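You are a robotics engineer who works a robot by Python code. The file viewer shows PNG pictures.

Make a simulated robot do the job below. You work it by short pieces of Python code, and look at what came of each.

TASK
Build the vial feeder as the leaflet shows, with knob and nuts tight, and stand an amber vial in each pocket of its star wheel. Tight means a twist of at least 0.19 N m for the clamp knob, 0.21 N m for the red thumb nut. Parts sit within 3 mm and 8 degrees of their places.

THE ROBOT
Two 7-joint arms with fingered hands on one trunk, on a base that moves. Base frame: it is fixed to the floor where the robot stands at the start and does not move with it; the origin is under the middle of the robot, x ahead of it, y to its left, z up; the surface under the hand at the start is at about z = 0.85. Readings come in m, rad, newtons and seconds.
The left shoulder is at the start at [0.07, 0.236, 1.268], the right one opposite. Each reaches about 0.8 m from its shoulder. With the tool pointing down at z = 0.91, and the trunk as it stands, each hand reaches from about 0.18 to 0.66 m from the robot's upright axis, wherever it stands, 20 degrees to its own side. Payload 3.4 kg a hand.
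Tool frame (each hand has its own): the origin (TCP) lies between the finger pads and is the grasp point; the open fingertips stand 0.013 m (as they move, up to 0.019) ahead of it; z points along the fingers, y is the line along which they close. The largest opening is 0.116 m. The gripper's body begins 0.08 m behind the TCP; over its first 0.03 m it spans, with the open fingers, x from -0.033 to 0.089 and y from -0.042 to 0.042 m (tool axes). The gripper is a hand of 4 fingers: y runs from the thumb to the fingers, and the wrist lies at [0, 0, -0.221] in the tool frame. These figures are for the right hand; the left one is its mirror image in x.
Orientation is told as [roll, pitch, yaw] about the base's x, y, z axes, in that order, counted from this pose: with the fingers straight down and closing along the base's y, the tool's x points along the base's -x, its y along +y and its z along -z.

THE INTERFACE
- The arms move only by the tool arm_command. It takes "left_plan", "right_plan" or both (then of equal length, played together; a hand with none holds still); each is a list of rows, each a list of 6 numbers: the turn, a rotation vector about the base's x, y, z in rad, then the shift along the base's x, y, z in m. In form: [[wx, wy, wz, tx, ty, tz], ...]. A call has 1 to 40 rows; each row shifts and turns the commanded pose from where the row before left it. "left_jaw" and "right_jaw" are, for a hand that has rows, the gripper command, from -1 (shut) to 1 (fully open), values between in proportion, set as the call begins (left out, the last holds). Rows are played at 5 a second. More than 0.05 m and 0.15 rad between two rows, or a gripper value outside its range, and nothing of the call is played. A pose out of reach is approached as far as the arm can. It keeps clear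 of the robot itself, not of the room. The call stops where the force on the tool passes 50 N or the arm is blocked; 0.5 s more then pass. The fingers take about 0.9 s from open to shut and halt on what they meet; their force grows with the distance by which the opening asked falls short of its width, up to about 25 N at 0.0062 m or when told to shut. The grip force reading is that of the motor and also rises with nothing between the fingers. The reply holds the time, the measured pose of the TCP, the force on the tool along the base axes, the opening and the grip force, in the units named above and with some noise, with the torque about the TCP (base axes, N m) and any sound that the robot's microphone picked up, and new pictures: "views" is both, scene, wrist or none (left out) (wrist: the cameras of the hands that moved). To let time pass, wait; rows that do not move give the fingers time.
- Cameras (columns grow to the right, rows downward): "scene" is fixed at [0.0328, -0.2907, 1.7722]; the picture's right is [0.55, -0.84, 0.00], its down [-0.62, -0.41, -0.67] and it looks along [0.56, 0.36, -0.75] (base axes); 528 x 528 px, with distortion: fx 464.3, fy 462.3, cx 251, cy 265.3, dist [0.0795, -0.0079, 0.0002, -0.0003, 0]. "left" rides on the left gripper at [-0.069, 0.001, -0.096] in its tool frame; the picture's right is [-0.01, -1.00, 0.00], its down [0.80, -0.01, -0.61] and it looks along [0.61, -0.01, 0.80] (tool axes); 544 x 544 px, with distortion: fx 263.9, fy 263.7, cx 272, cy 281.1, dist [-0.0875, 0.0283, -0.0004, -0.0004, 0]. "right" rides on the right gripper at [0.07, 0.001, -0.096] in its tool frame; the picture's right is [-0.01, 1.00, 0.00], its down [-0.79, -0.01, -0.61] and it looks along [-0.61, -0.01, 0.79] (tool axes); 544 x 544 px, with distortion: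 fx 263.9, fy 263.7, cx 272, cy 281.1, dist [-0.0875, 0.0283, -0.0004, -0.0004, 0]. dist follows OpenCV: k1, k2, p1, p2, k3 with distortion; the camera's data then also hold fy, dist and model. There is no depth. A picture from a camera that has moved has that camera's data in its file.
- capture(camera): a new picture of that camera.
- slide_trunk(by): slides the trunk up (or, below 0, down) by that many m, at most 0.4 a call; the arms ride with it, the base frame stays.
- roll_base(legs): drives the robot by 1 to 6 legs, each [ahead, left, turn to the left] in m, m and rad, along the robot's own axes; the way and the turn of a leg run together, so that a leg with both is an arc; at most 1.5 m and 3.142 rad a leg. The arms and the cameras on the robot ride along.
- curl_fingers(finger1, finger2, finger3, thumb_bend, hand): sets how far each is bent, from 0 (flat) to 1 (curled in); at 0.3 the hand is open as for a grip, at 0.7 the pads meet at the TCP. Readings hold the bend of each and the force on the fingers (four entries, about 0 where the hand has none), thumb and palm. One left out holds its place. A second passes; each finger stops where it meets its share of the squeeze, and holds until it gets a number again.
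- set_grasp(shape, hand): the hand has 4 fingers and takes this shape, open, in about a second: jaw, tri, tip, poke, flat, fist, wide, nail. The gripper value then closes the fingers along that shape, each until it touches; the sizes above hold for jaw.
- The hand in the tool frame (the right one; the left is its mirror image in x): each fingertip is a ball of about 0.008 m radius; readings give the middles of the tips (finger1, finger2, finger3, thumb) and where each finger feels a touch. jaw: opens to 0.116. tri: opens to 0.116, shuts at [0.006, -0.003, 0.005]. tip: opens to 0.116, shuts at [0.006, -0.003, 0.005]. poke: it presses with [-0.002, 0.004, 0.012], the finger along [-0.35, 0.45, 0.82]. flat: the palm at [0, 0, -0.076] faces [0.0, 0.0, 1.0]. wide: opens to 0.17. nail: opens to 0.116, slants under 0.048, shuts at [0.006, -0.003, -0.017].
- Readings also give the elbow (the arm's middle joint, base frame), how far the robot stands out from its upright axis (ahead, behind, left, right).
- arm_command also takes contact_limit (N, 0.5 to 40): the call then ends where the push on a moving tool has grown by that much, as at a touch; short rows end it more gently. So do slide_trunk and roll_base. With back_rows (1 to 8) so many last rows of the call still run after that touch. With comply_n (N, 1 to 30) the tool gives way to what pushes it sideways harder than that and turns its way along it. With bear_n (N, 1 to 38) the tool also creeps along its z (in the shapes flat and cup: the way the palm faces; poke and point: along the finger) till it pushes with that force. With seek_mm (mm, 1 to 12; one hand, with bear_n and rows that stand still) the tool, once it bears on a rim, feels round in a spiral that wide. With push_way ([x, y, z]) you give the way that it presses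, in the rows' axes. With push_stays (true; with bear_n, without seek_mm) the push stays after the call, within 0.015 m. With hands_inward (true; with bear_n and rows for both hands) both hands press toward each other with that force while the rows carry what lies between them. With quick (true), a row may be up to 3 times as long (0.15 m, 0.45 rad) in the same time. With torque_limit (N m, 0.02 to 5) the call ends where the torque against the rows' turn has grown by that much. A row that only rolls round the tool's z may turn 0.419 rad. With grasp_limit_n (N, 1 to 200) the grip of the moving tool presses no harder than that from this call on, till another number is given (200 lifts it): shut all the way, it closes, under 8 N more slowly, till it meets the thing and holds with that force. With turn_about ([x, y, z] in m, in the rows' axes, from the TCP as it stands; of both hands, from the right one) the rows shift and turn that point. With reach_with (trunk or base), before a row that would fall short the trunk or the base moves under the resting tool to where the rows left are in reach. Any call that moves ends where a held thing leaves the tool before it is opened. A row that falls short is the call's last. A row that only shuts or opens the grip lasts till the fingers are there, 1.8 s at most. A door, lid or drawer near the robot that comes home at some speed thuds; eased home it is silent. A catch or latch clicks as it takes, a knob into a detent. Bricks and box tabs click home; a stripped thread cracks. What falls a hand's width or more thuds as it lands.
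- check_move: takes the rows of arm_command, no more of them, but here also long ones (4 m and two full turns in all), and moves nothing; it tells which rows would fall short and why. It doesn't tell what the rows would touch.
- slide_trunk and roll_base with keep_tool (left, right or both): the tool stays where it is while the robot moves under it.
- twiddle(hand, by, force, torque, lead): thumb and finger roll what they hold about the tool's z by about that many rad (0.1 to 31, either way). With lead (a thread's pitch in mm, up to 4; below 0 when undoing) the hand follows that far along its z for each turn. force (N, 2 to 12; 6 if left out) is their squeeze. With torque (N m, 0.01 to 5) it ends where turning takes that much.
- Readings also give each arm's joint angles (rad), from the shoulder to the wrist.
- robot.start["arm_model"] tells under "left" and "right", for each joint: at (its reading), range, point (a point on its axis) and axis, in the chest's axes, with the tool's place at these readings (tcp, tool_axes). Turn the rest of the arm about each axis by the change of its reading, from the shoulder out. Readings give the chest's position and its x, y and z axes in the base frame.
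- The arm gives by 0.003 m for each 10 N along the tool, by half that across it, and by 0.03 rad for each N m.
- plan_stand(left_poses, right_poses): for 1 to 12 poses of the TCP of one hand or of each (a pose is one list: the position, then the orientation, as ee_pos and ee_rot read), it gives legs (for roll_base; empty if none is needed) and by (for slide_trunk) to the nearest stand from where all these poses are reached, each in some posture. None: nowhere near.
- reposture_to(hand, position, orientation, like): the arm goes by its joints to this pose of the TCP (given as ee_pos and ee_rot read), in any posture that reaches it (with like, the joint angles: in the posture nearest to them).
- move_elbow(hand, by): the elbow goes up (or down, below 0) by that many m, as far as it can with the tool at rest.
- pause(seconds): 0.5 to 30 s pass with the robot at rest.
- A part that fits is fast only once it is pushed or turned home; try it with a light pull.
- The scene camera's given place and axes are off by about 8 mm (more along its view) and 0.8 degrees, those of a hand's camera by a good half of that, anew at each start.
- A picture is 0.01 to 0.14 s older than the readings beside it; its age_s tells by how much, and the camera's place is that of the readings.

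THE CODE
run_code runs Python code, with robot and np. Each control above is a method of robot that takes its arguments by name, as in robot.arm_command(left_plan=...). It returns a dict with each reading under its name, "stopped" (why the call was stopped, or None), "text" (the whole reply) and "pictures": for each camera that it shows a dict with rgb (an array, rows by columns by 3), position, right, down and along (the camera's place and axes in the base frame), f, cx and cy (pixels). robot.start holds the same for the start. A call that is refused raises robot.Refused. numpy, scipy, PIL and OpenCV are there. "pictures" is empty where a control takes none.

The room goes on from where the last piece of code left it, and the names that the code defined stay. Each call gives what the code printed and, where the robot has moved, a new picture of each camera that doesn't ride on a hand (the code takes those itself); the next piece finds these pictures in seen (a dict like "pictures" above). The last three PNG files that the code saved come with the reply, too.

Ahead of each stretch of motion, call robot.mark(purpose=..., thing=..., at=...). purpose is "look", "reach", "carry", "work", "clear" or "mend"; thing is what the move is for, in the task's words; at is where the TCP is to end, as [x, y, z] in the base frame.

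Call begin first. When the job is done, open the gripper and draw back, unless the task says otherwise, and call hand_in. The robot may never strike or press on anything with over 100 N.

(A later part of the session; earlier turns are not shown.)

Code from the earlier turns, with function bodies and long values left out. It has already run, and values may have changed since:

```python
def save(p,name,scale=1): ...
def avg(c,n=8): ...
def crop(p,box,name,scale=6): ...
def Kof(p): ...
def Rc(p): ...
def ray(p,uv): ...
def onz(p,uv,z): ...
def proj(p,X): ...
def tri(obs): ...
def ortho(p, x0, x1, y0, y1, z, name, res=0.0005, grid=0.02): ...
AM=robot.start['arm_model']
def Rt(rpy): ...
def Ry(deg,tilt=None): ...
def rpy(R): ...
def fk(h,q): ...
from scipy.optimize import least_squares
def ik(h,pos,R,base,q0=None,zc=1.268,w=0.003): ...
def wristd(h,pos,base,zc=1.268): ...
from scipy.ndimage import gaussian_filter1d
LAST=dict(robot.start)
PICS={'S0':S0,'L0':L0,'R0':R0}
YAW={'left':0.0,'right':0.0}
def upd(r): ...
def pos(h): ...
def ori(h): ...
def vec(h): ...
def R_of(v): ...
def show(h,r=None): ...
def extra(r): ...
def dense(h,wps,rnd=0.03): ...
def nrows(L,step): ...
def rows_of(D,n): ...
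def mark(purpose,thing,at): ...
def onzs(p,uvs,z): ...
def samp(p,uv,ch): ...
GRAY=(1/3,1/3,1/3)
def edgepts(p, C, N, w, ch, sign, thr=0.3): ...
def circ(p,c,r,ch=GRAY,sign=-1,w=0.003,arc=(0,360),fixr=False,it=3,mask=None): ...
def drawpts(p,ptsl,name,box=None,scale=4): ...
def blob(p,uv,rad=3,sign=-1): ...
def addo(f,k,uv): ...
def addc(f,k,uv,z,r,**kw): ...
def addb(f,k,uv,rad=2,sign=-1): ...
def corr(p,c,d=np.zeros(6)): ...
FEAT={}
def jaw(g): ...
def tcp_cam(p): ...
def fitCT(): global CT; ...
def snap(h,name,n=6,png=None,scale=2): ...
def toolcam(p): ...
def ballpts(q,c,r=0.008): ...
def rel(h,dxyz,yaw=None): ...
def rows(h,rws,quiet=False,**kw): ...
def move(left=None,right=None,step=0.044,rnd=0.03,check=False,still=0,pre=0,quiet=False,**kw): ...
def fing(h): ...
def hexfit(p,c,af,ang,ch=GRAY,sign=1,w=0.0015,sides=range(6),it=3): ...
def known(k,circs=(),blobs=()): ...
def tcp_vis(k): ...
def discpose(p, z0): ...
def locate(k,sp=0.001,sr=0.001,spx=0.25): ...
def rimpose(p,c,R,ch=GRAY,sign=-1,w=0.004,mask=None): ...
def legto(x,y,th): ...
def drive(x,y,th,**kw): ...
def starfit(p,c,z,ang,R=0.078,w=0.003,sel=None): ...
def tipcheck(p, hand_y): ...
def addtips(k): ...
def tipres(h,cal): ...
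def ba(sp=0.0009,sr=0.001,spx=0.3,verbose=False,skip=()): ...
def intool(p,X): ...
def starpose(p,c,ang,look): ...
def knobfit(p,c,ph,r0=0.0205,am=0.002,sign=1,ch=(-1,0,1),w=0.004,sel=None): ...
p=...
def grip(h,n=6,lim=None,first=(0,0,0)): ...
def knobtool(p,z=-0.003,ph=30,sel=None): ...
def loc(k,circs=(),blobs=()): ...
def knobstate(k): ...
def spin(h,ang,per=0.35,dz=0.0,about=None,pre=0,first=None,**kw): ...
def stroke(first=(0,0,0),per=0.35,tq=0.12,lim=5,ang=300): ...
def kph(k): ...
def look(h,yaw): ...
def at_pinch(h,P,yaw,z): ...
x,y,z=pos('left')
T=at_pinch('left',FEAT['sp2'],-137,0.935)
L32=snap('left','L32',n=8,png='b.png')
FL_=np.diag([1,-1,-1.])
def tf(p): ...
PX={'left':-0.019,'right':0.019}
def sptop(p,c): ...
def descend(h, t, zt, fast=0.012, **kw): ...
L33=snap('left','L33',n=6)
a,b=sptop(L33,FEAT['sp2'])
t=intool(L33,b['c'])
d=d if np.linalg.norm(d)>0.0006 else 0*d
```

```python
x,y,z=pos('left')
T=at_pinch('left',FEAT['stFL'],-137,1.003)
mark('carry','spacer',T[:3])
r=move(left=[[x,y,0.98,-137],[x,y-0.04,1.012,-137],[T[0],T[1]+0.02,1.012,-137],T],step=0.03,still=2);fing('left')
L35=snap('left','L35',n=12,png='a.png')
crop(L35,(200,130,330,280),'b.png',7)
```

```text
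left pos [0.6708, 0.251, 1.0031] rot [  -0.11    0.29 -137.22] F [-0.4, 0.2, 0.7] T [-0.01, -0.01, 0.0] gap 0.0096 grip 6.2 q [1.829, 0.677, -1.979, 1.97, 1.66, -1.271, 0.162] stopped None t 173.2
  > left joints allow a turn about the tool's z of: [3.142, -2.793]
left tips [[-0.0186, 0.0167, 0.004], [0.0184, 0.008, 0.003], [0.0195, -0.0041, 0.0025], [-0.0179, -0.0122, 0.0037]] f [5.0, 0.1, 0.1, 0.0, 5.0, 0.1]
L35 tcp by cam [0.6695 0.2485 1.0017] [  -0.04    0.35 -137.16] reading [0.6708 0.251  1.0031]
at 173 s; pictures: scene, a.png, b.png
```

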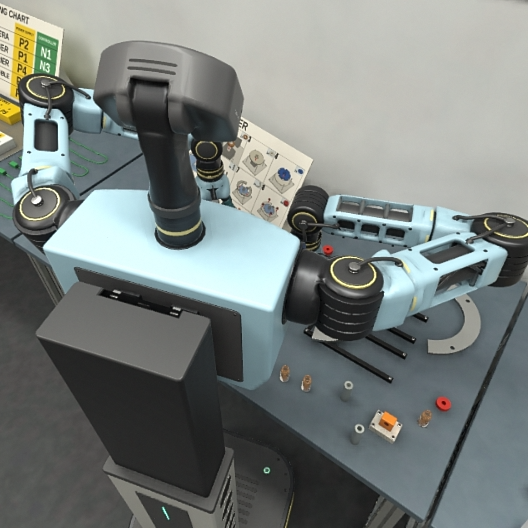

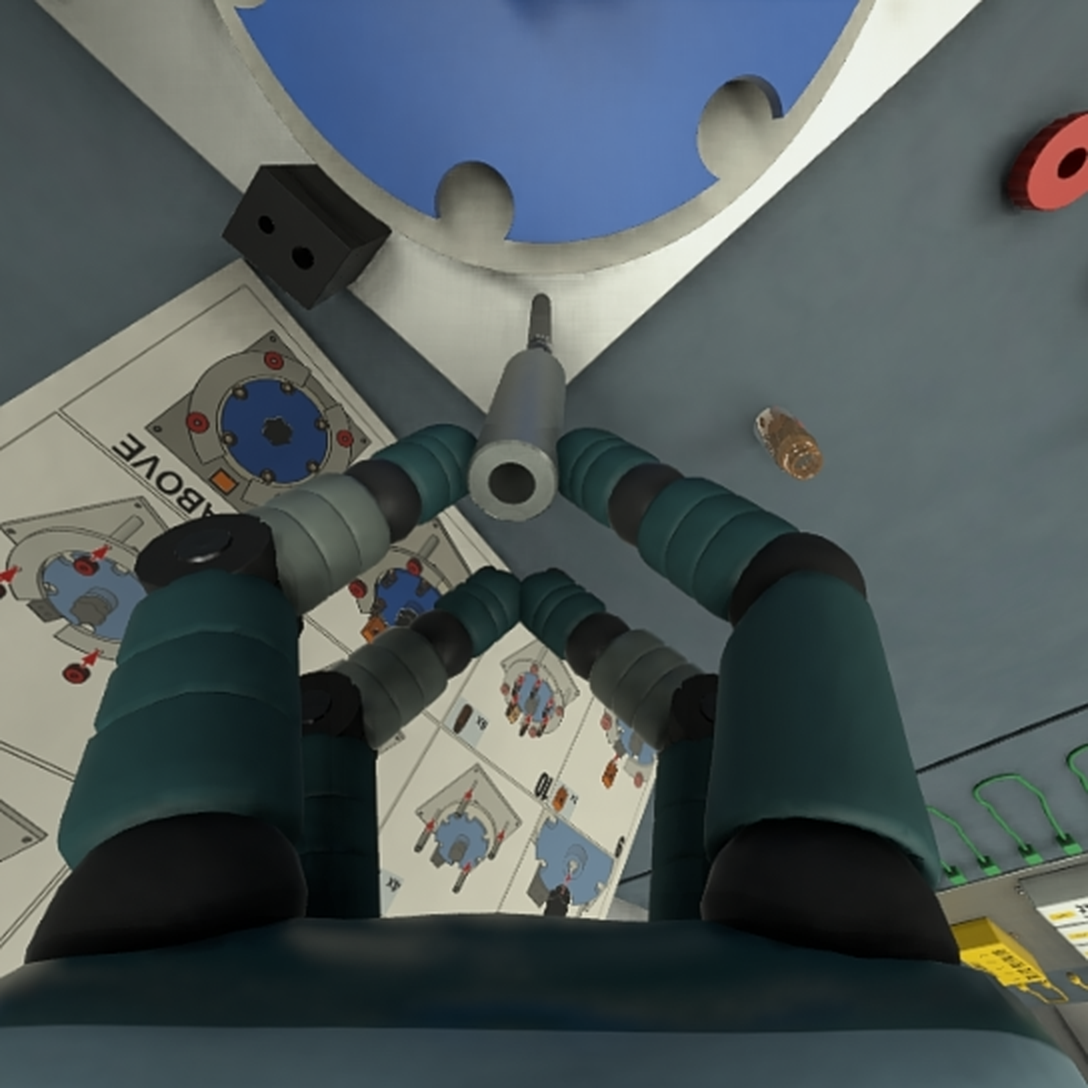

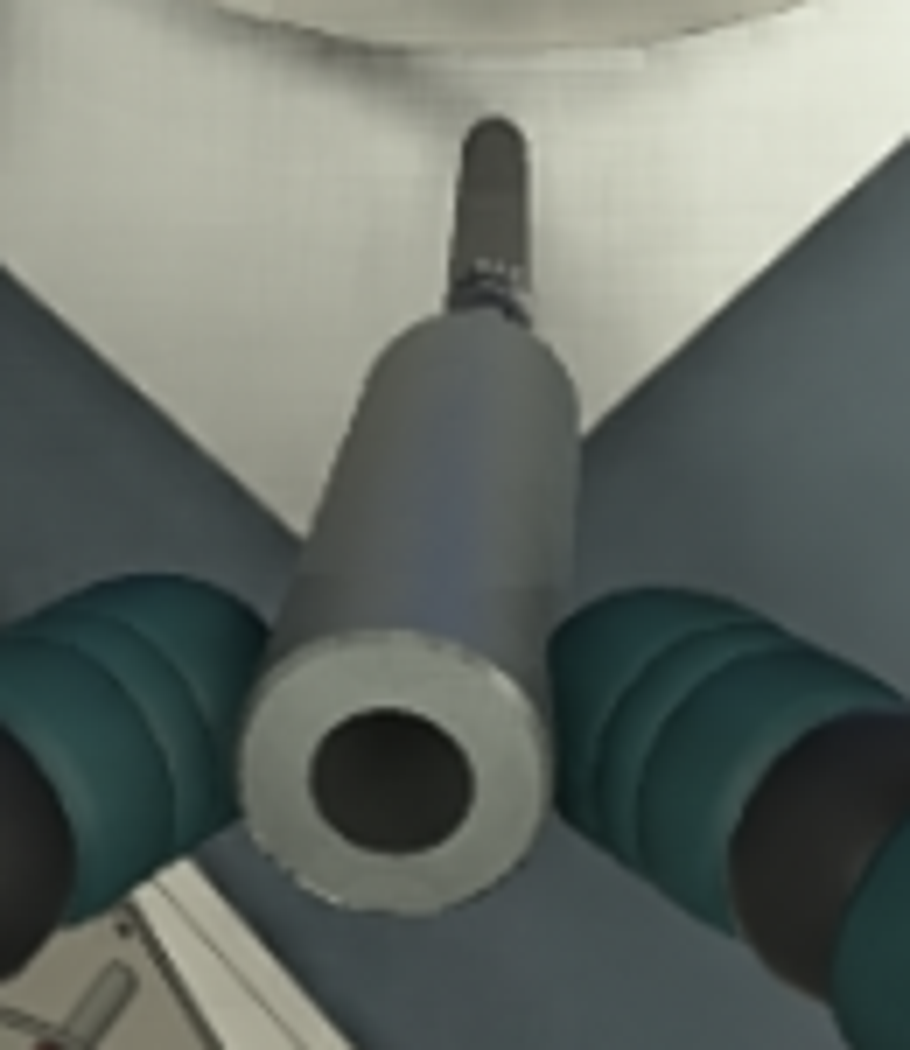

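```python
def frame(n):
    n=n/np.linalg.norm(n);a=np.cross([0,1,0],n);a/=np.linalg.norm(a);return a,np.cross(n,a),n
def cyl_model(p,x,R,Ln,Rin,srange,topouter=True):
    top=x[:3];a,b,n=frame(np.array([x[3],x[4],1.]));C=[];N=[];S=[]
    v=p['position']-top;v=v-(v@n)*n;D=np.linalg.norm(v);u=v/D;w=np.cross(n,u)
    for t in np.radians(np.arange(0,360,12)):
        e=np.cos(t)*a+np.sin(t)*b
        if Rin: C.append(top+Rin*e);N.append(e);S.append(1)
        if topouter: C.append(top+R*e);N.append(e);S.append(-1)
    th=np.arccos(R/D)
    for sg in [-1,1]:
        e=np.cos(th)*u+sg*np.sin(th)*w
        for s in np.linspace(srange[0],srange[1],14): C.append(top-s*n+R*e);N.append(e);S.append(0)
    for t in np.linspace(-1.25,1.25,21):
        e=np.cos(t)*u+np.sin(t)*w;C.append(top-Ln*n+R*e);N.append(e);S.append(0)
    return np.array(C),np.array(N),np.array(S)
def edge2d(p,uv,nn,w,S,chs=(GRAY,)):
    t=np.arange(-w,w+.01,0.25);U=(uv[:,None]+t[None,:,None]*nn[:,None]).reshape(-1,2)
    G=[gaussian_filter1d(samp(p,U,ch).reshape(len(uv),-1),3,axis=1,order=1,mode='nearest') for ch in chs]
    g=np.where(S[:,None]==0,np.sqrt(sum(q*q for q in G)),G[0]*S[:,None])
    i=np.clip(g.argmax(1),1,len(t)-2);k=np.arange(len(uv));a,b,c=g[k,i-1],g[k,i],g[k,i+1]
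    off=np.clip(0.5*(a-c)/(a-2*b+c-1e-9),-1,1);return uv+(t[i]+off*.25)[:,None]*nn,(b>0.25)&(i>1)&(i<len(t)-2)
def modelfit(p,model,x0,sd,ws=(5,3,2,1.5),chs=(GRAY,(1,0,-1))):
    x=np.array(x0,float);x0=x.copy()
    for w in ws:
        C,N,S=model(x);uv=proj(p,C)
        T=np.cross(N,C-p['position']);nn=proj(p,C+1e-4*N)-uv;nn/=np.linalg.norm(nn,axis=1)[:,None]
        E,ok=edge2d(p,uv,nn,w,S,chs)
        def f(x): return np.r_[(((proj(p,model(x)[0])-E)*nn).sum(1)/0.3)[ok],(x-x0)/sd]
        s=least_squares(f,x,loss='cauchy',f_scale=1.5,x_scale=sd);x=s.x
    return x,E[ok],np.median(np.abs(s.fun[:ok.sum()]))*0.3,proj(p,model(x)[0])
SPL=0.0595
def spacer_pose(p,x0):
    x,E,e,M=modelfit(p,lambda x:cyl_model(p,x,0.00862,SPL,0.00453,(0.022,0.057)),x0,np.array([.003,.003,.0008,.1,.1]))
    n=frame(np.array([x[3],x[4],1.]))[2];return x,n,x[:3]-SPL*n,E,e
def stud_pose(p,P,ztop=0.935,smin=0.012):
    def m(x):
        C,N,S=cyl_model(p,np.array([x[0],x[1],ztop,0,0]),0.004,ztop-0.8613,0,(smin,ztop-0.865),topouter=False);return C,N,S
    x,E,e,M=modelfit(p,m,P[:2],np.array([.003,.003]),ws=(4,2,1.5));return x,E,e
t0,R0_=tcp_cam(L35)
top=onz(L35,(255.5,241),t0[2]+0.0045);bot=onz(L35,(267,187),t0[2]+0.0045-SPL);n0=(top-bot)/(top-bot)[2]
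x,n,bot,E,e=spacer_pose(L35,np.r_[top,n0[:2]]);print(x,n,bot,e,intool(L35,x[:3]),intool(L35,bot))
s,E2,e2=stud_pose(L35,FEAT['stFL'],smin=0.02);print(s,e2,FEAT['stFL'])
known('L35',[],[('phS',6,-1),('phB',7,-1)])
xs,e,a=rimpose(L35,[0.575,0.163,0.9272],0.078,ch=(-1,0,1),mask=lambda a:(np.abs((a-87.6)%60-30)<19)&(np.abs((a-43+180)%360-180)<75));print(a['c'],a['r'])
drawpts(L35,[E,E2],'a.png',(200,130,330,280),7)
```

```text
[ 0.6576  0.2333  1.0083  0.0355 -0.0412] [ 0.0355 -0.0412  0.9985] [0.6554 0.2358 0.9489] 0.26233204466387977 [-0.019   0.003  -0.0067] [-0.0193 -0.0002  0.0527]
[0.6534 0.2354] 0.08891110302251819 [0.6547 0.2364 0.9349]
L35 phS [ 1.0452 -2.7823]
L35 phB [ 1.262  -2.3588]
[0.5743 0.1624 0.9272] 0.07738643826533642
at 173 s; pictures: a.png
```

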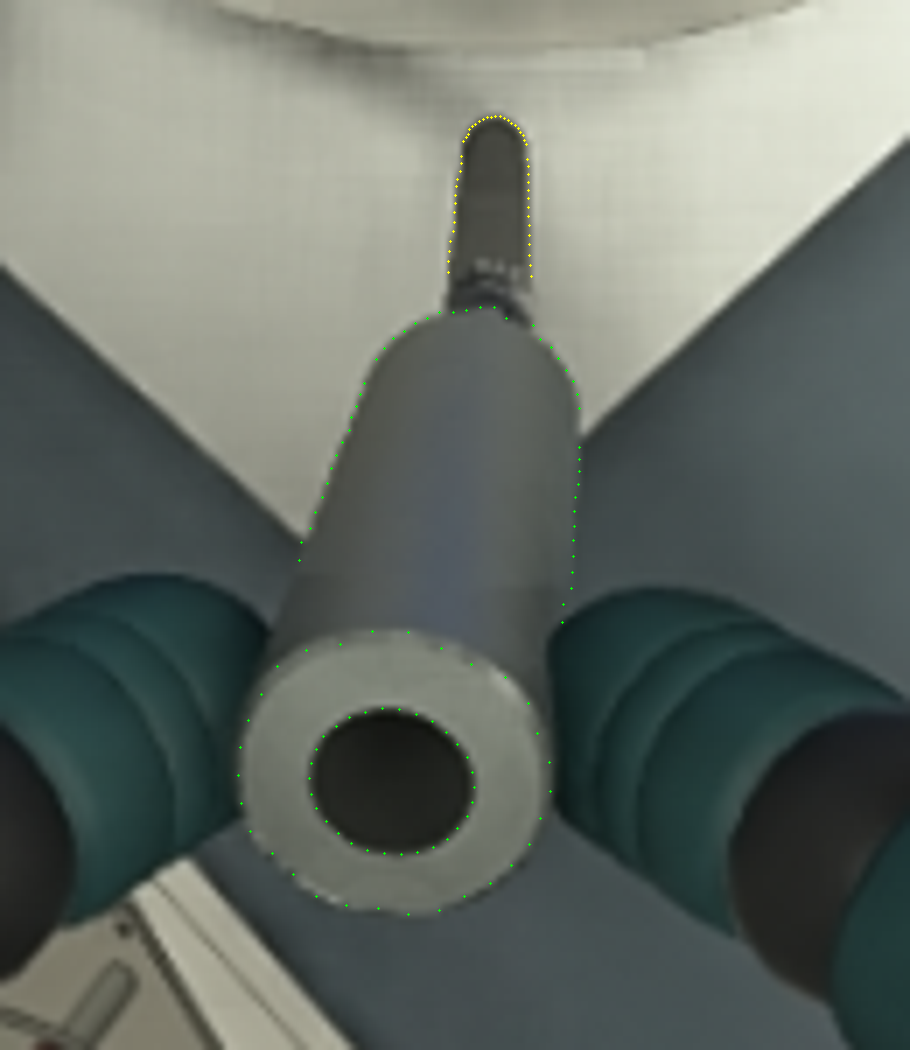

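```python
def spacer_pose(p,x0,zsd=0.0006):
    def m(x): return cyl_model(p,x,x[5],SPL,0.00453,(0.022,0.057),topouter=False)
    x,E,e,M=modelfit(p,m,np.r_[x0[:5],0.0087],np.array([.003,.003,zsd,.1,.1,.0003]))
    n=frame(np.array([x[3],x[4],1.]))[2];return x,n,x[:3]-SPL*n,E,e
x,n,bot,E,e=spacer_pose(L35,np.r_[top,n0[:2]]);print(x,n,bot,e,intool(L35,x[:3]),intool(L35,bot))
def align(h,p,n,bot,target,dz,nrow=3,**kw):
    t0,R0_=tcp_vis_p(p);w=np.array([n[1],-n[0],0]);d=np.r_[np.array(target[:2])-bot[:2],0]
    print('tilt',np.degrees(w),'shift',d)
    rws=[list(w/2)+list(d/2+[0,0,dz/nrow])]*2+[[0,0,0,0,0,dz/nrow]]*(nrow-2)
    return rows(h,rws,turn_about=[float(a) for a in bot-t0],**kw)
def tcp_vis_p(p):
    q=toolcam(p);R=Rc(p)@Rc(q).T;return p['position']-R@q['position'],R
mark('carry','spacer',[0.669,0.249,0.99])
r=align('left',L35,n,bot,s+[0.0002,0.0002],-(bot[2]-0.0013*0-0.9365))
L36=snap('left','L36',n=12)
xt,bt=intool(L35,x[:3]),intool(L35,bot)
def fromtool(p,t):
    t0,R=tcp_vis_p(p);return t0+R@np.array(t)
top=fromtool(L36,xt);n0=top-fromtool(L36,bt);n0/=n0[2]
x,n,bot,E,e=spacer_pose(L36,np.r_[top,n0[:2]]);print(x,n,bot,e,intool(L36,x[:3]),intool(L36,bot))
s,E2,e2=stud_pose(L36,FEAT['stFL'],smin=0.035);print(s,e2,'off',s-bot[:2])
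xs,e,a=rimpose(L36,[0.575,0.163,0.9272],0.078,ch=(-1,0,1),mask=lambda a:(np.abs((a-87.6)%60-30)<19)&(np.abs((a-43+180)%360-180)<75));print(a['c'],a['r'])
drawpts(L36,[E,E2],'a.png',(200,130,330,280),7)
```

```text
[ 0.6579  0.2336  1.0076  0.0288 -0.0462  0.009 ] [ 0.0287 -0.0461  0.9985] [0.6562 0.2363 0.9482] 0.07423570443107773 [-0.0186  0.0031 -0.006 ] [-0.0183 -0.0001  0.0534]
tilt [-2.643  -1.6472  0.    ] shift [-0.0027 -0.0008  0.    ]
left pos [0.6659, 0.2537, 0.9917] rot [   2.81   -0.57 -137.22] F [-0.3, -0.5, 0.0] T [0.0, -0.03, -0.01] gap 0.0097 grip 6.0 q [1.805, 0.735, -1.988, 2.005, 1.625, -1.213, 0.148] stopped None t 174.4
  > left joints allow a turn about the tool's z of: [3.142, -2.793]
L36 tcp by cam [0.666  0.2519 0.9931] [   2.85   -0.57 -137.06] reading [0.6659 0.2537 0.9917]
[0.6542 0.2373 0.9996 0.0048 0.0027 0.009 ] [0.0048 0.0027 1.    ] [0.6539 0.2371 0.9401] 0.07859454945630036 [-0.0187  0.003  -0.0062] [-0.0184 -0.      0.0532]
[0.6539 0.236 ] 0.08787848187927264 off [ 0.     -0.0012]
[0.5743 0.1621 0.9272] 0.078298894912979
at 174 s; pictures: scene, a.png
```

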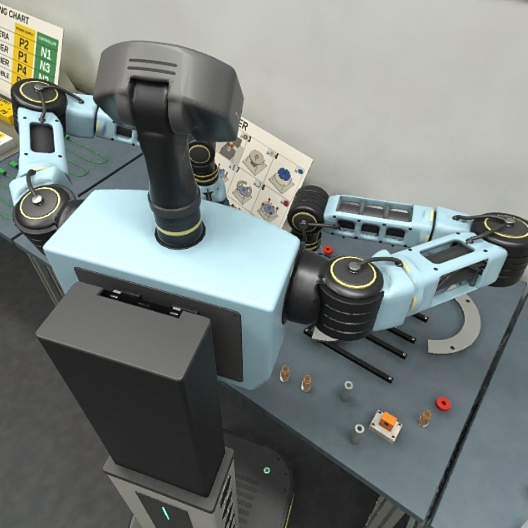

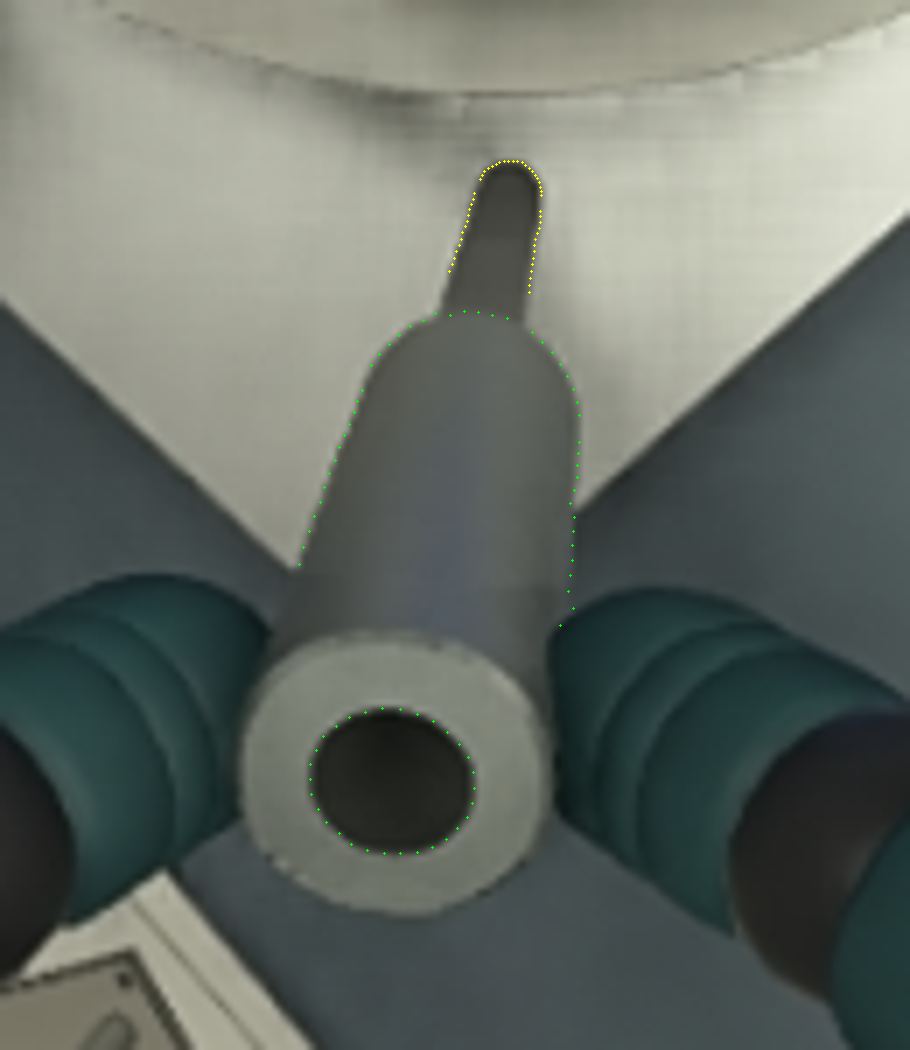

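```python
mark('carry','spacer',[0.666,0.251,0.914])
r=rows('left',[[0,0,0,-0.0001,-0.0012,-0.001]]+[[0,0,-0.003]]*3+[[0,0,-0.005]]*12+[[0,0,-0.002]]*6,contact_limit=2.5);fing('left')
L37=snap('left','L37',n=8,png='a.png')
```

```text
left pos [0.6666, 0.2515, 0.9127] rot [   2.81   -0.69 -137.11] F [1.1, -0.7, 0.3] T [-0.01, 0.0, 0.03] gap 0.0091 grip 5.8 q [1.649, 0.672, -2.075, 1.922, 1.468, -1.072, 0.18] stopped stopped in row 22 (left hand): the force on the tool changed by as much as was asked; the commanded pose now lies on the row's line, as far along as the tool got t 179.7
  > left joints allow a turn about the tool's z of: [3.142, -2.793]
  > stopped in row 22 (left hand): the force on the tool changed by as much as was asked; the commanded pose now lies on the row's line, as far along as the tool got
left tips [[-0.0186, 0.0167, 0.004], [0.0184, 0.008, 0.003], [0.0195, -0.0041, 0.0025], [-0.019, -0.012, 0.005]] f [5.7, 0.0, 0.0, 0.0, 4.1, 0.0]
L37 tcp by cam [0.6657 0.2515 0.9131] [   2.78   -0.59 -137.1 ] reading [0.6666 0.2515 0.9127]
at 180 s; pictures: scene, a.png
```

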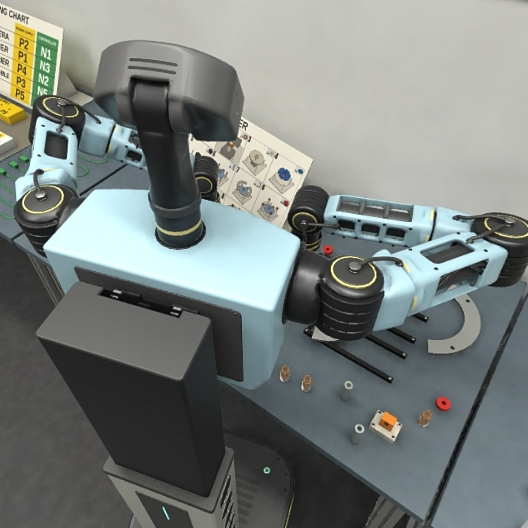

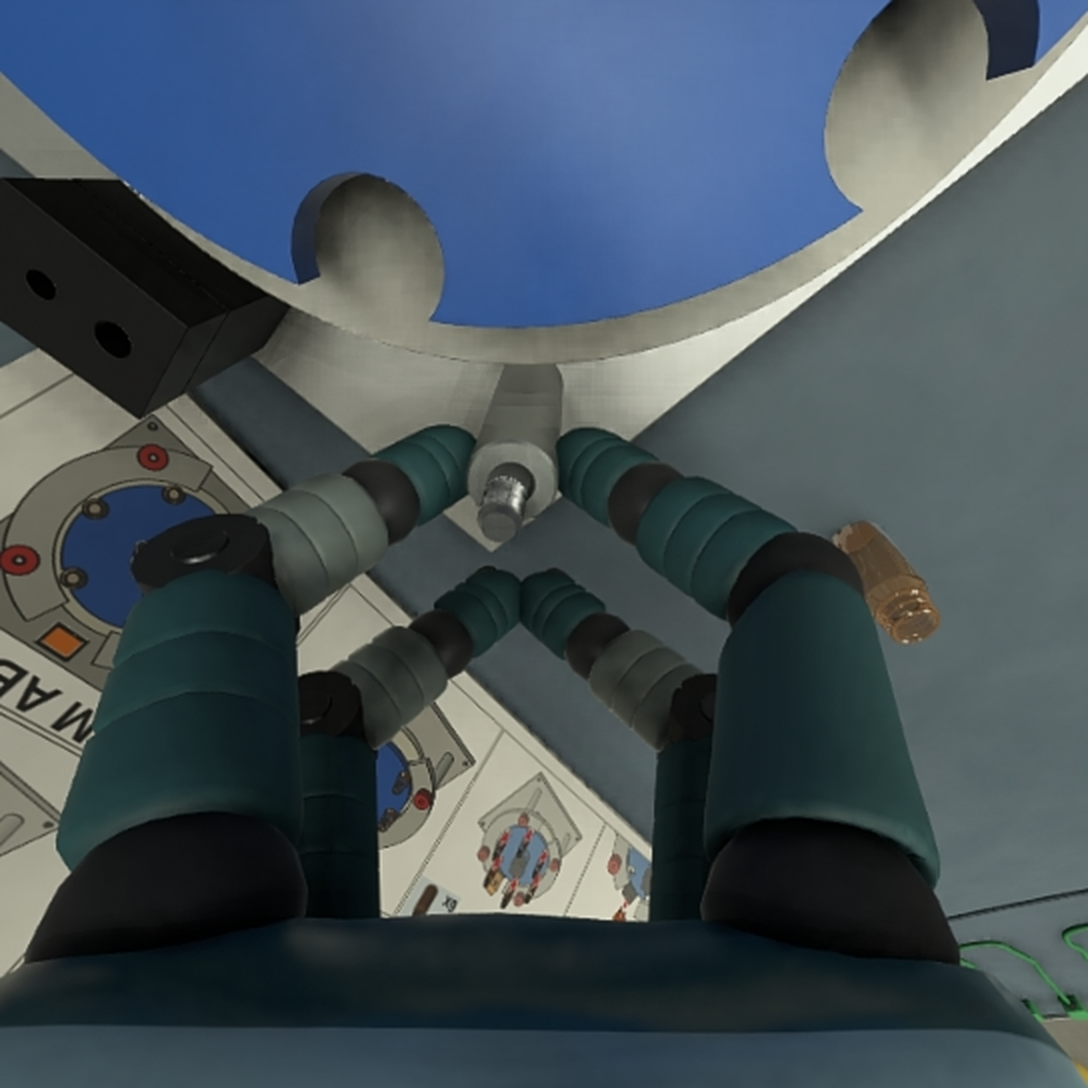

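```python
x,y,z=pos('left')
mark('clear','spacer',[x,y,1.0])
r=move(left=[[x,y,0.96,-137,-0.046,-0.025][:4]+list(vec('left')[4:]),[x,y,1.0,-130]],pre=2,left_jaw=jaw(0.036),step=0.03,rnd=0.01)
L38=snap('left','L38',n=6,png='a.png')
mark('reach','spacer',[0.61,0.226,1.0])
r=drive(0.19,0.10,0.0)
T=at_pinch('left',FEAT['sp1'],-50,0.937)
mark('reach','spacer',T[:3])
r=move(left=[[T[0]+0.02,T[1]-0.03,0.995,-60],[T[0],T[1],0.97,-50],T],left_jaw=jaw(0.034),still=1);fing('left')
L39=snap('left','L39',n=8,png='b.png');R13=snap('right','R13',n=8,png='c.png')
```

```text
left pos [0.6642, 0.2513, 0.9987] rot [   0.29    0.17 -130.  ] F [-0.3, -0.3, 0.2] T [-0.03, 0.02, -0.01] gap 0.0367 grip 0.1 q [1.806, 0.7, -1.976, 1.997, 1.628, -1.264, 0.298] stopped None t 182.6
  > left joints allow a turn about the tool's z of: [3.142, -2.793]
L38 tcp by cam [0.6641 0.2508 0.9988] [   0.37    0.18 -130.  ] reading [0.6642 0.2513 0.9987]
[0.1923, 0.104, -0.005] None [0.474, 0.263, 0.462, 0.499]

left pos [0.6065, 0.2287, 0.999] rot [   0.29    0.11 -144.79] F [0.2, -0.4, 1.2] T [-0.06, -0.01, 0.02] gap 0.0367 grip 0.2 q [1.806, 0.702, -1.976, 1.997, 1.628, -1.265, 0.298] stopped None t 184.8
right pos [0.4706, -0.0325, 1.0008] rot [-0.46  0.06 70.02] F [0.3, 0.2, -0.6] T [0.04, 0.0, -0.02] gap 0.0692 grip 0.1 q [1.464, 0.918, -1.665, 2.512, -1.761, 1.524, 1.95] stopped None t 184.8
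left pos [0.4475, 0.5066, 0.9379] rot [ -0.23  -0.11 -49.85] F [0.0, 0.2, -0.2] T [-0.01, -0.01, -0.02] gap 0.0344 grip 0.1 q [1.819, 2.061, -2.182, 2.372, 1.208, -1.388, 1.08] stopped None t 189.3
  > left joints allow a turn about the tool's z of: [4.189, -2.094]
left tips [[-0.0188, 0.0246, 0.0052], [0.0192, 0.025, 0.0048], [0.0201, -0.0253, 0.0053], [-0.0176, -0.0243, 0.0042]] f [0.0, 0.0, 0.0, 0.0, 0.0, 0.0]
L39 tcp by cam [0.4481 0.5054 0.9382] [ -0.26  -0.12 -49.91] reading [0.4475 0.5066 0.9379]
R13 tcp by cam [ 0.4722 -0.031   1.0008] [-0.39  0.24 69.98] reading [ 0.4711 -0.0294  1.0019]
at 189 s; pictures: scene, a.png, b.png, c.png
```

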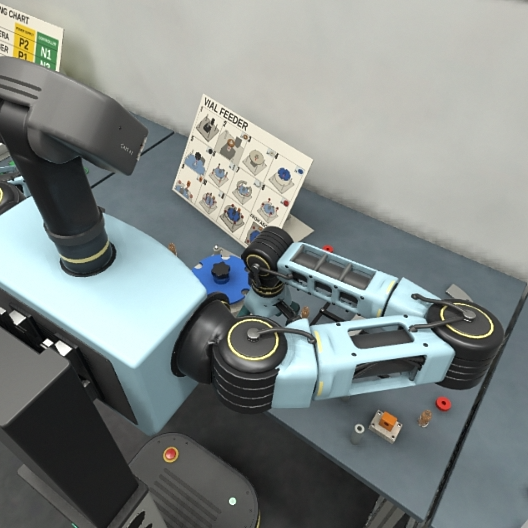

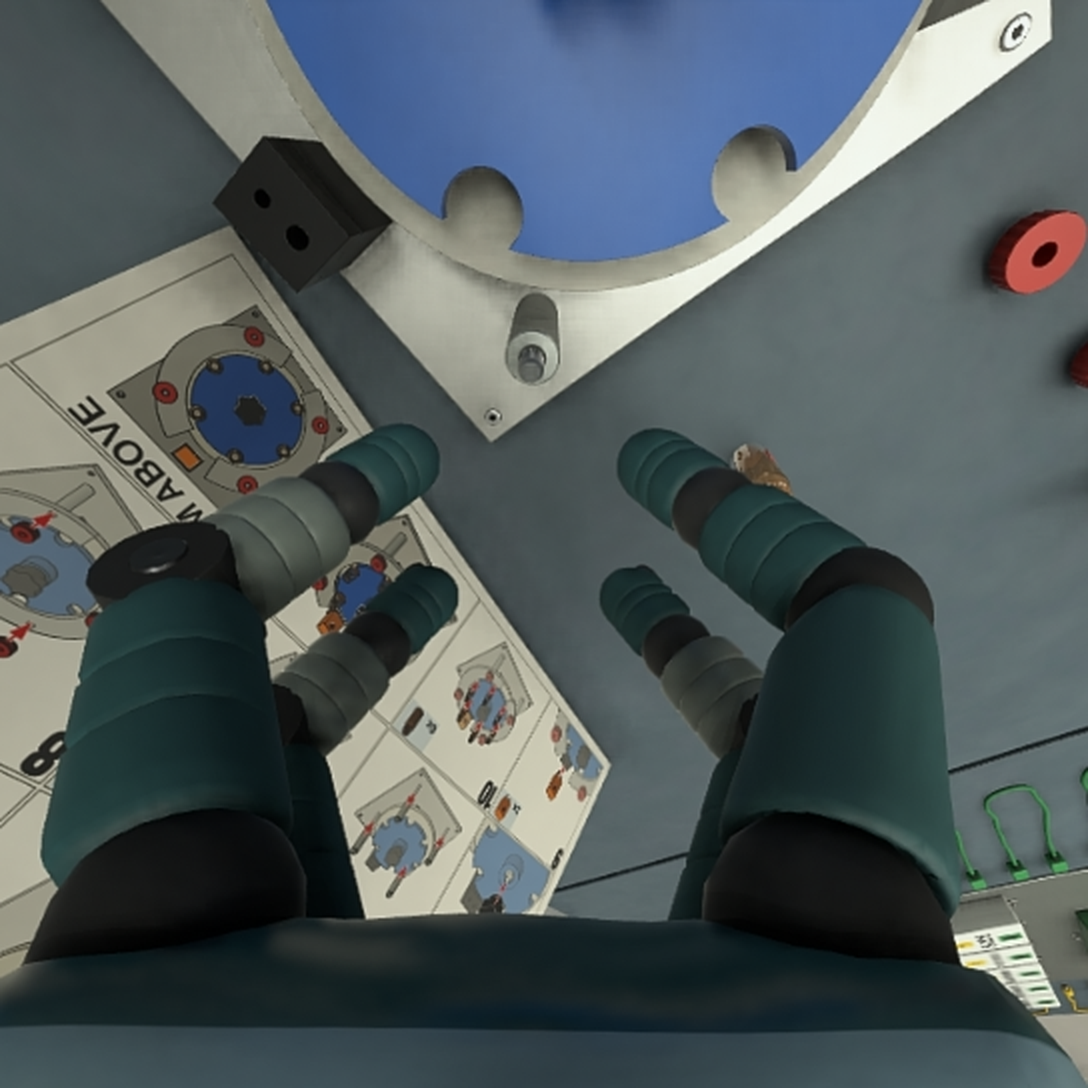

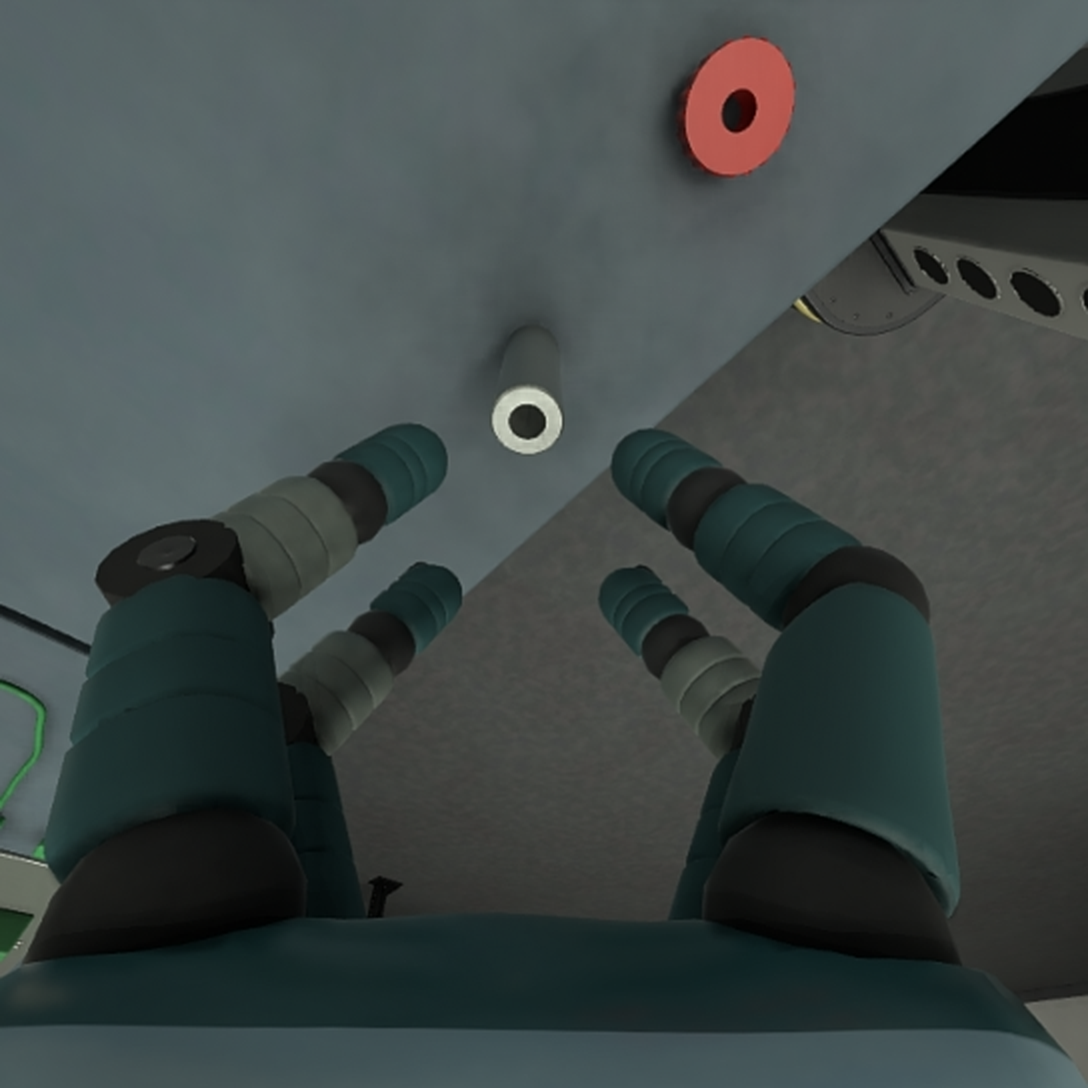

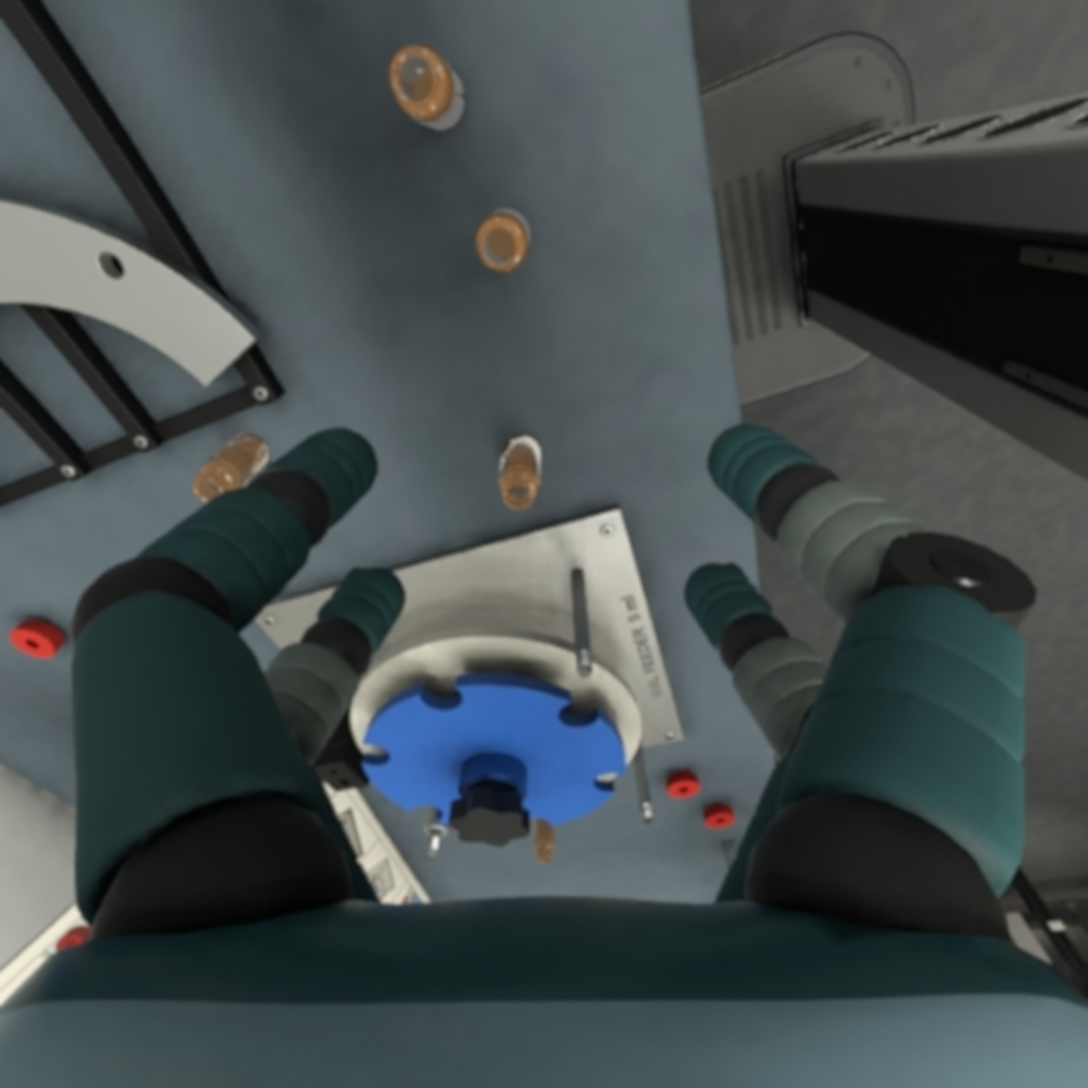

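```python
CNT=[100]
def sn(h,n=8,png=None):
    CNT[0]+=1;return snap(h,h[0].upper()+str(CNT[0]),n=n,png=png)
def pick_spacer(h,p,P):
    a,b=sptop(p,P);t=intool(p,b['c']);print('top',b['c'],b['r'],t)
    mark('reach','spacer',[pos(h)[0],pos(h)[1],0.9067])
    r=descend(h,t,-0.0045)
    p=sn(h);a,b=sptop(p,P);t=intool(p,b['c']);print('top',b['c'],b['r'],t)
    d=ori(h)@np.array([t[0]-PX[h],t[1],0]);d=d if np.linalg.norm(d)>0.0006 else 0*d
    r=grip(h,6,6,d);return t
def spacer_meas(h,p,stud,smin=0.035,xt=None,bt=None):
    if xt is None:
        tips=np.array(LAST[h+'_fingertips']);xt=np.array([PX[h],(tips[0,1]+tips[3,1])/2*1.15,-0.0055]);bt=np.array([PX[h],0,-0.0055+SPL])
    top=fromtool(p,xt);n0=top-fromtool(p,bt);n0/=n0[2]
    x,n,bot,E,e=spacer_pose(p,np.r_[top,n0[:2]]);xt,bt=intool(p,x[:3]),intool(p,bot);print('spacer',x,'bot',bot,'res %.2f'%e,xt,bt)
    s,E2,e2=stud_pose(p,FEAT[stud],smin=smin);print('stud',s,'res %.2f'%e2,'off',s-bot[:2])
    an=np.degrees(np.arctan2(*(FEAT[stud]-FEAT['shaft'])[[1,0]]))
    a=circ(p,[0.575,0.163,0.9272],0.078,ch=(-1,0,1),w=0.004,mask=lambda a:(np.abs((a-87.6)%60-30)<19)&(np.abs((a-an+180)%360-180)<75));print('star',a['c'],a['r'])
    drawpts(p,[E,E2],'a.png',(205,130,335,280),7)
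    return dict(n=n,bot=bot,s=s,xt=xt,bt=bt)
t=pick_spacer('left',L39,FEAT['sp1'])
x,y,z=pos('left')
T=at_pinch('left',FEAT['stNL'],-50,1.0)
mark('carry','spacer',T[:3])
r=move(left=[[x,y,0.97,-50],[x+0.015,y-0.04,1.008,-50],[T[0]+0.004,T[1]+0.02,1.008,-50],T],step=0.03,still=2);fing('left')
p=sn('left',12,'b.png');m=spacer_meas('left',p,'stNL',0.025)
```

```text
top [0.4599 0.4928 0.911 ] 0.004546367064941954 [-0.0171  0.0011  0.0272]
left pos [0.4478, 0.5091, 0.9069] rot [ -0.23   0.   -49.85] F [0.2, 0.2, 0.3] T [0.03, 0.01, -0.02] gap 0.0344 grip 0.1 q [1.653, 1.965, -2.169, 2.307, 1.182, -1.213, 1.124] stopped None t 190.4
  > left joints allow a turn about the tool's z of: [4.189, -1.92]
L101 tcp by cam [0.4493 0.5084 0.9068] [ -0.27  -0.16 -49.99] reading [0.4478 0.5091 0.9069]
top [0.4605 0.4929 0.911 ] 0.004550747834270244 [-0.0191 -0.0014 -0.0041]
left pos [0.4464, 0.508, 0.906] rot [ -0.23  -0.11 -49.85] F [-0.3, 0.8, -0.1] T [0.04, -0.04, 0.01] gap 0.0122 grip 6.3 q [1.651, 1.965, -2.169, 2.311, 1.18, -1.213, 1.129] stopped None t 192.3
  > left joints allow a turn about the tool's z of: [4.189, -1.92]
left tips [[-0.0192, 0.0141, 0.0047], [0.0187, 0.0061, 0.005], [0.0195, -0.0061, 0.004], [-0.0185, -0.0145, 0.0044]] f [4.4, 0.0, 0.1, 0.1, 4.5, 0.0]
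Traceback (most recent call last):
  File "code62", line 26, in <module>
    r=move(left=[[x,y,0.97,-50],[x+0.015,y-0.04,1.008,-50],[T[0]+0.004,T[1]+0.02,1.008,-50],T],step=0.03,still=2);fing('left')
  File "code24", line 13, in move
    if 'every row is in reach' not in rc['text'] and not kw.pop('force',False): raise ValueError(rc['text'])
                                                                                ^^^^^^^^^^^^^^^^^^^^^^^^^^^^
ValueError: left hand would fall short: row 6, 7, 8, 9, 10, 11, 13 (row 6: joint 4 at its end (1 is at the shoulder); short by 0.018 m and 0.0 rad; another posture of the arm reaches the last pose; with reach_with the robot looks for a place from which the rows are in reach)
left fingertips at the last pose, as now bent (base frame): [[0.512, 0.252, 0.996], [0.482, 0.276, 0.996], [0.473, 0.268, 0.996], [0.489, 0.234, 0.996]]
at 192 s; pictures: scene
```

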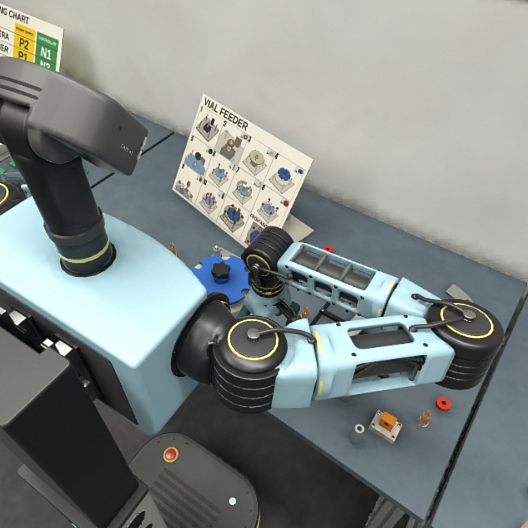

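```python
q=np.array(AM['left']['at']);q[3]=2.513;pp=fk('left',q)[2];print('min reach',np.linalg.norm(pp[5]-pp[1]))
mark('carry','spacer',T[:3])
r=upd(robot.slide_trunk(by=0.1));show('left');show('right');print(r['chest position']);fing('left')
x,y,z=pos('left')
r=move(left=[[x+0.04,y-0.12,1.008,-50],[T[0]+0.002,T[1]+0.02,1.008,-50],T],step=0.03,still=2);fing('left')
p=sn('left',12,'b.png');m=spacer_meas('left',p,'stNL',0.025)
```

```text
min reach 0.2347398568928257
left pos [0.4457, 0.5092, 1.0043] rot [ -0.23  -0.11 -49.85] F [1.1, -0.7, -0.1] T [0.02, 0.01, 0.0] gap 0.0109 grip 6.0 q [1.642, 1.963, -2.161, 2.313, 1.182, -1.211, 1.127] stopped None t 193.9
right pos [0.4699, -0.0287, 1.1007] rot [-0.46  0.17 70.02] F [-0.2, 0.5, 0.0] T [-0.01, 0.01, -0.02] gap 0.0692 grip 0.0 q [1.473, 0.916, -1.669, 2.508, -1.752, 1.52, 1.946] stopped None t 193.9
[0.1922, 0.1047, 1.3664]
left tips [[-0.0192, 0.0141, 0.0047], [0.0187, 0.0061, 0.005], [0.0195, -0.0061, 0.004], [-0.0185, -0.0145, 0.0044]] f [4.9, 0.1, 0.0, 0.0, 4.9, 0.0]
left pos [0.4899, 0.2556, 1.0035] rot [  0.29   0.06 -49.79] F [0.4, -0.2, 0.1] T [-0.05, 0.02, -0.01] gap 0.0109 grip 5.9 q [1.44, 0.901, -2.004, 2.334, 1.117, -1.258, 2.227] stopped None t 197.1
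  > left joints allow a turn about the tool's z of: [5.411, -0.873]
left tips [[-0.0192, 0.0141, 0.0047], [0.0187, 0.0061, 0.005], [0.0195, -0.0061, 0.004], [-0.0185, -0.0145, 0.0044]] f [4.9, 0.0, 0.0, 0.0, 4.8, 0.0]
L102 tcp by cam [0.4918 0.2533 1.0022] [  0.33   0.03 -49.91] reading [0.4899 0.2556 1.0035]
spacer [ 0.5034  0.2387  1.0077 -0.0025 -0.0203  0.0089] bot [0.5036 0.2399 0.9482] res 0.08 [-0.0186 -0.0005 -0.0055] [-0.0178  0.0001  0.054 ]
stud [0.5025 0.2405] res 0.06 off [-0.0011  0.0006]
star [0.5752 0.1613 0.9272] 0.0778312601710439
at 197 s; pictures: scene, b.png, a.png
```

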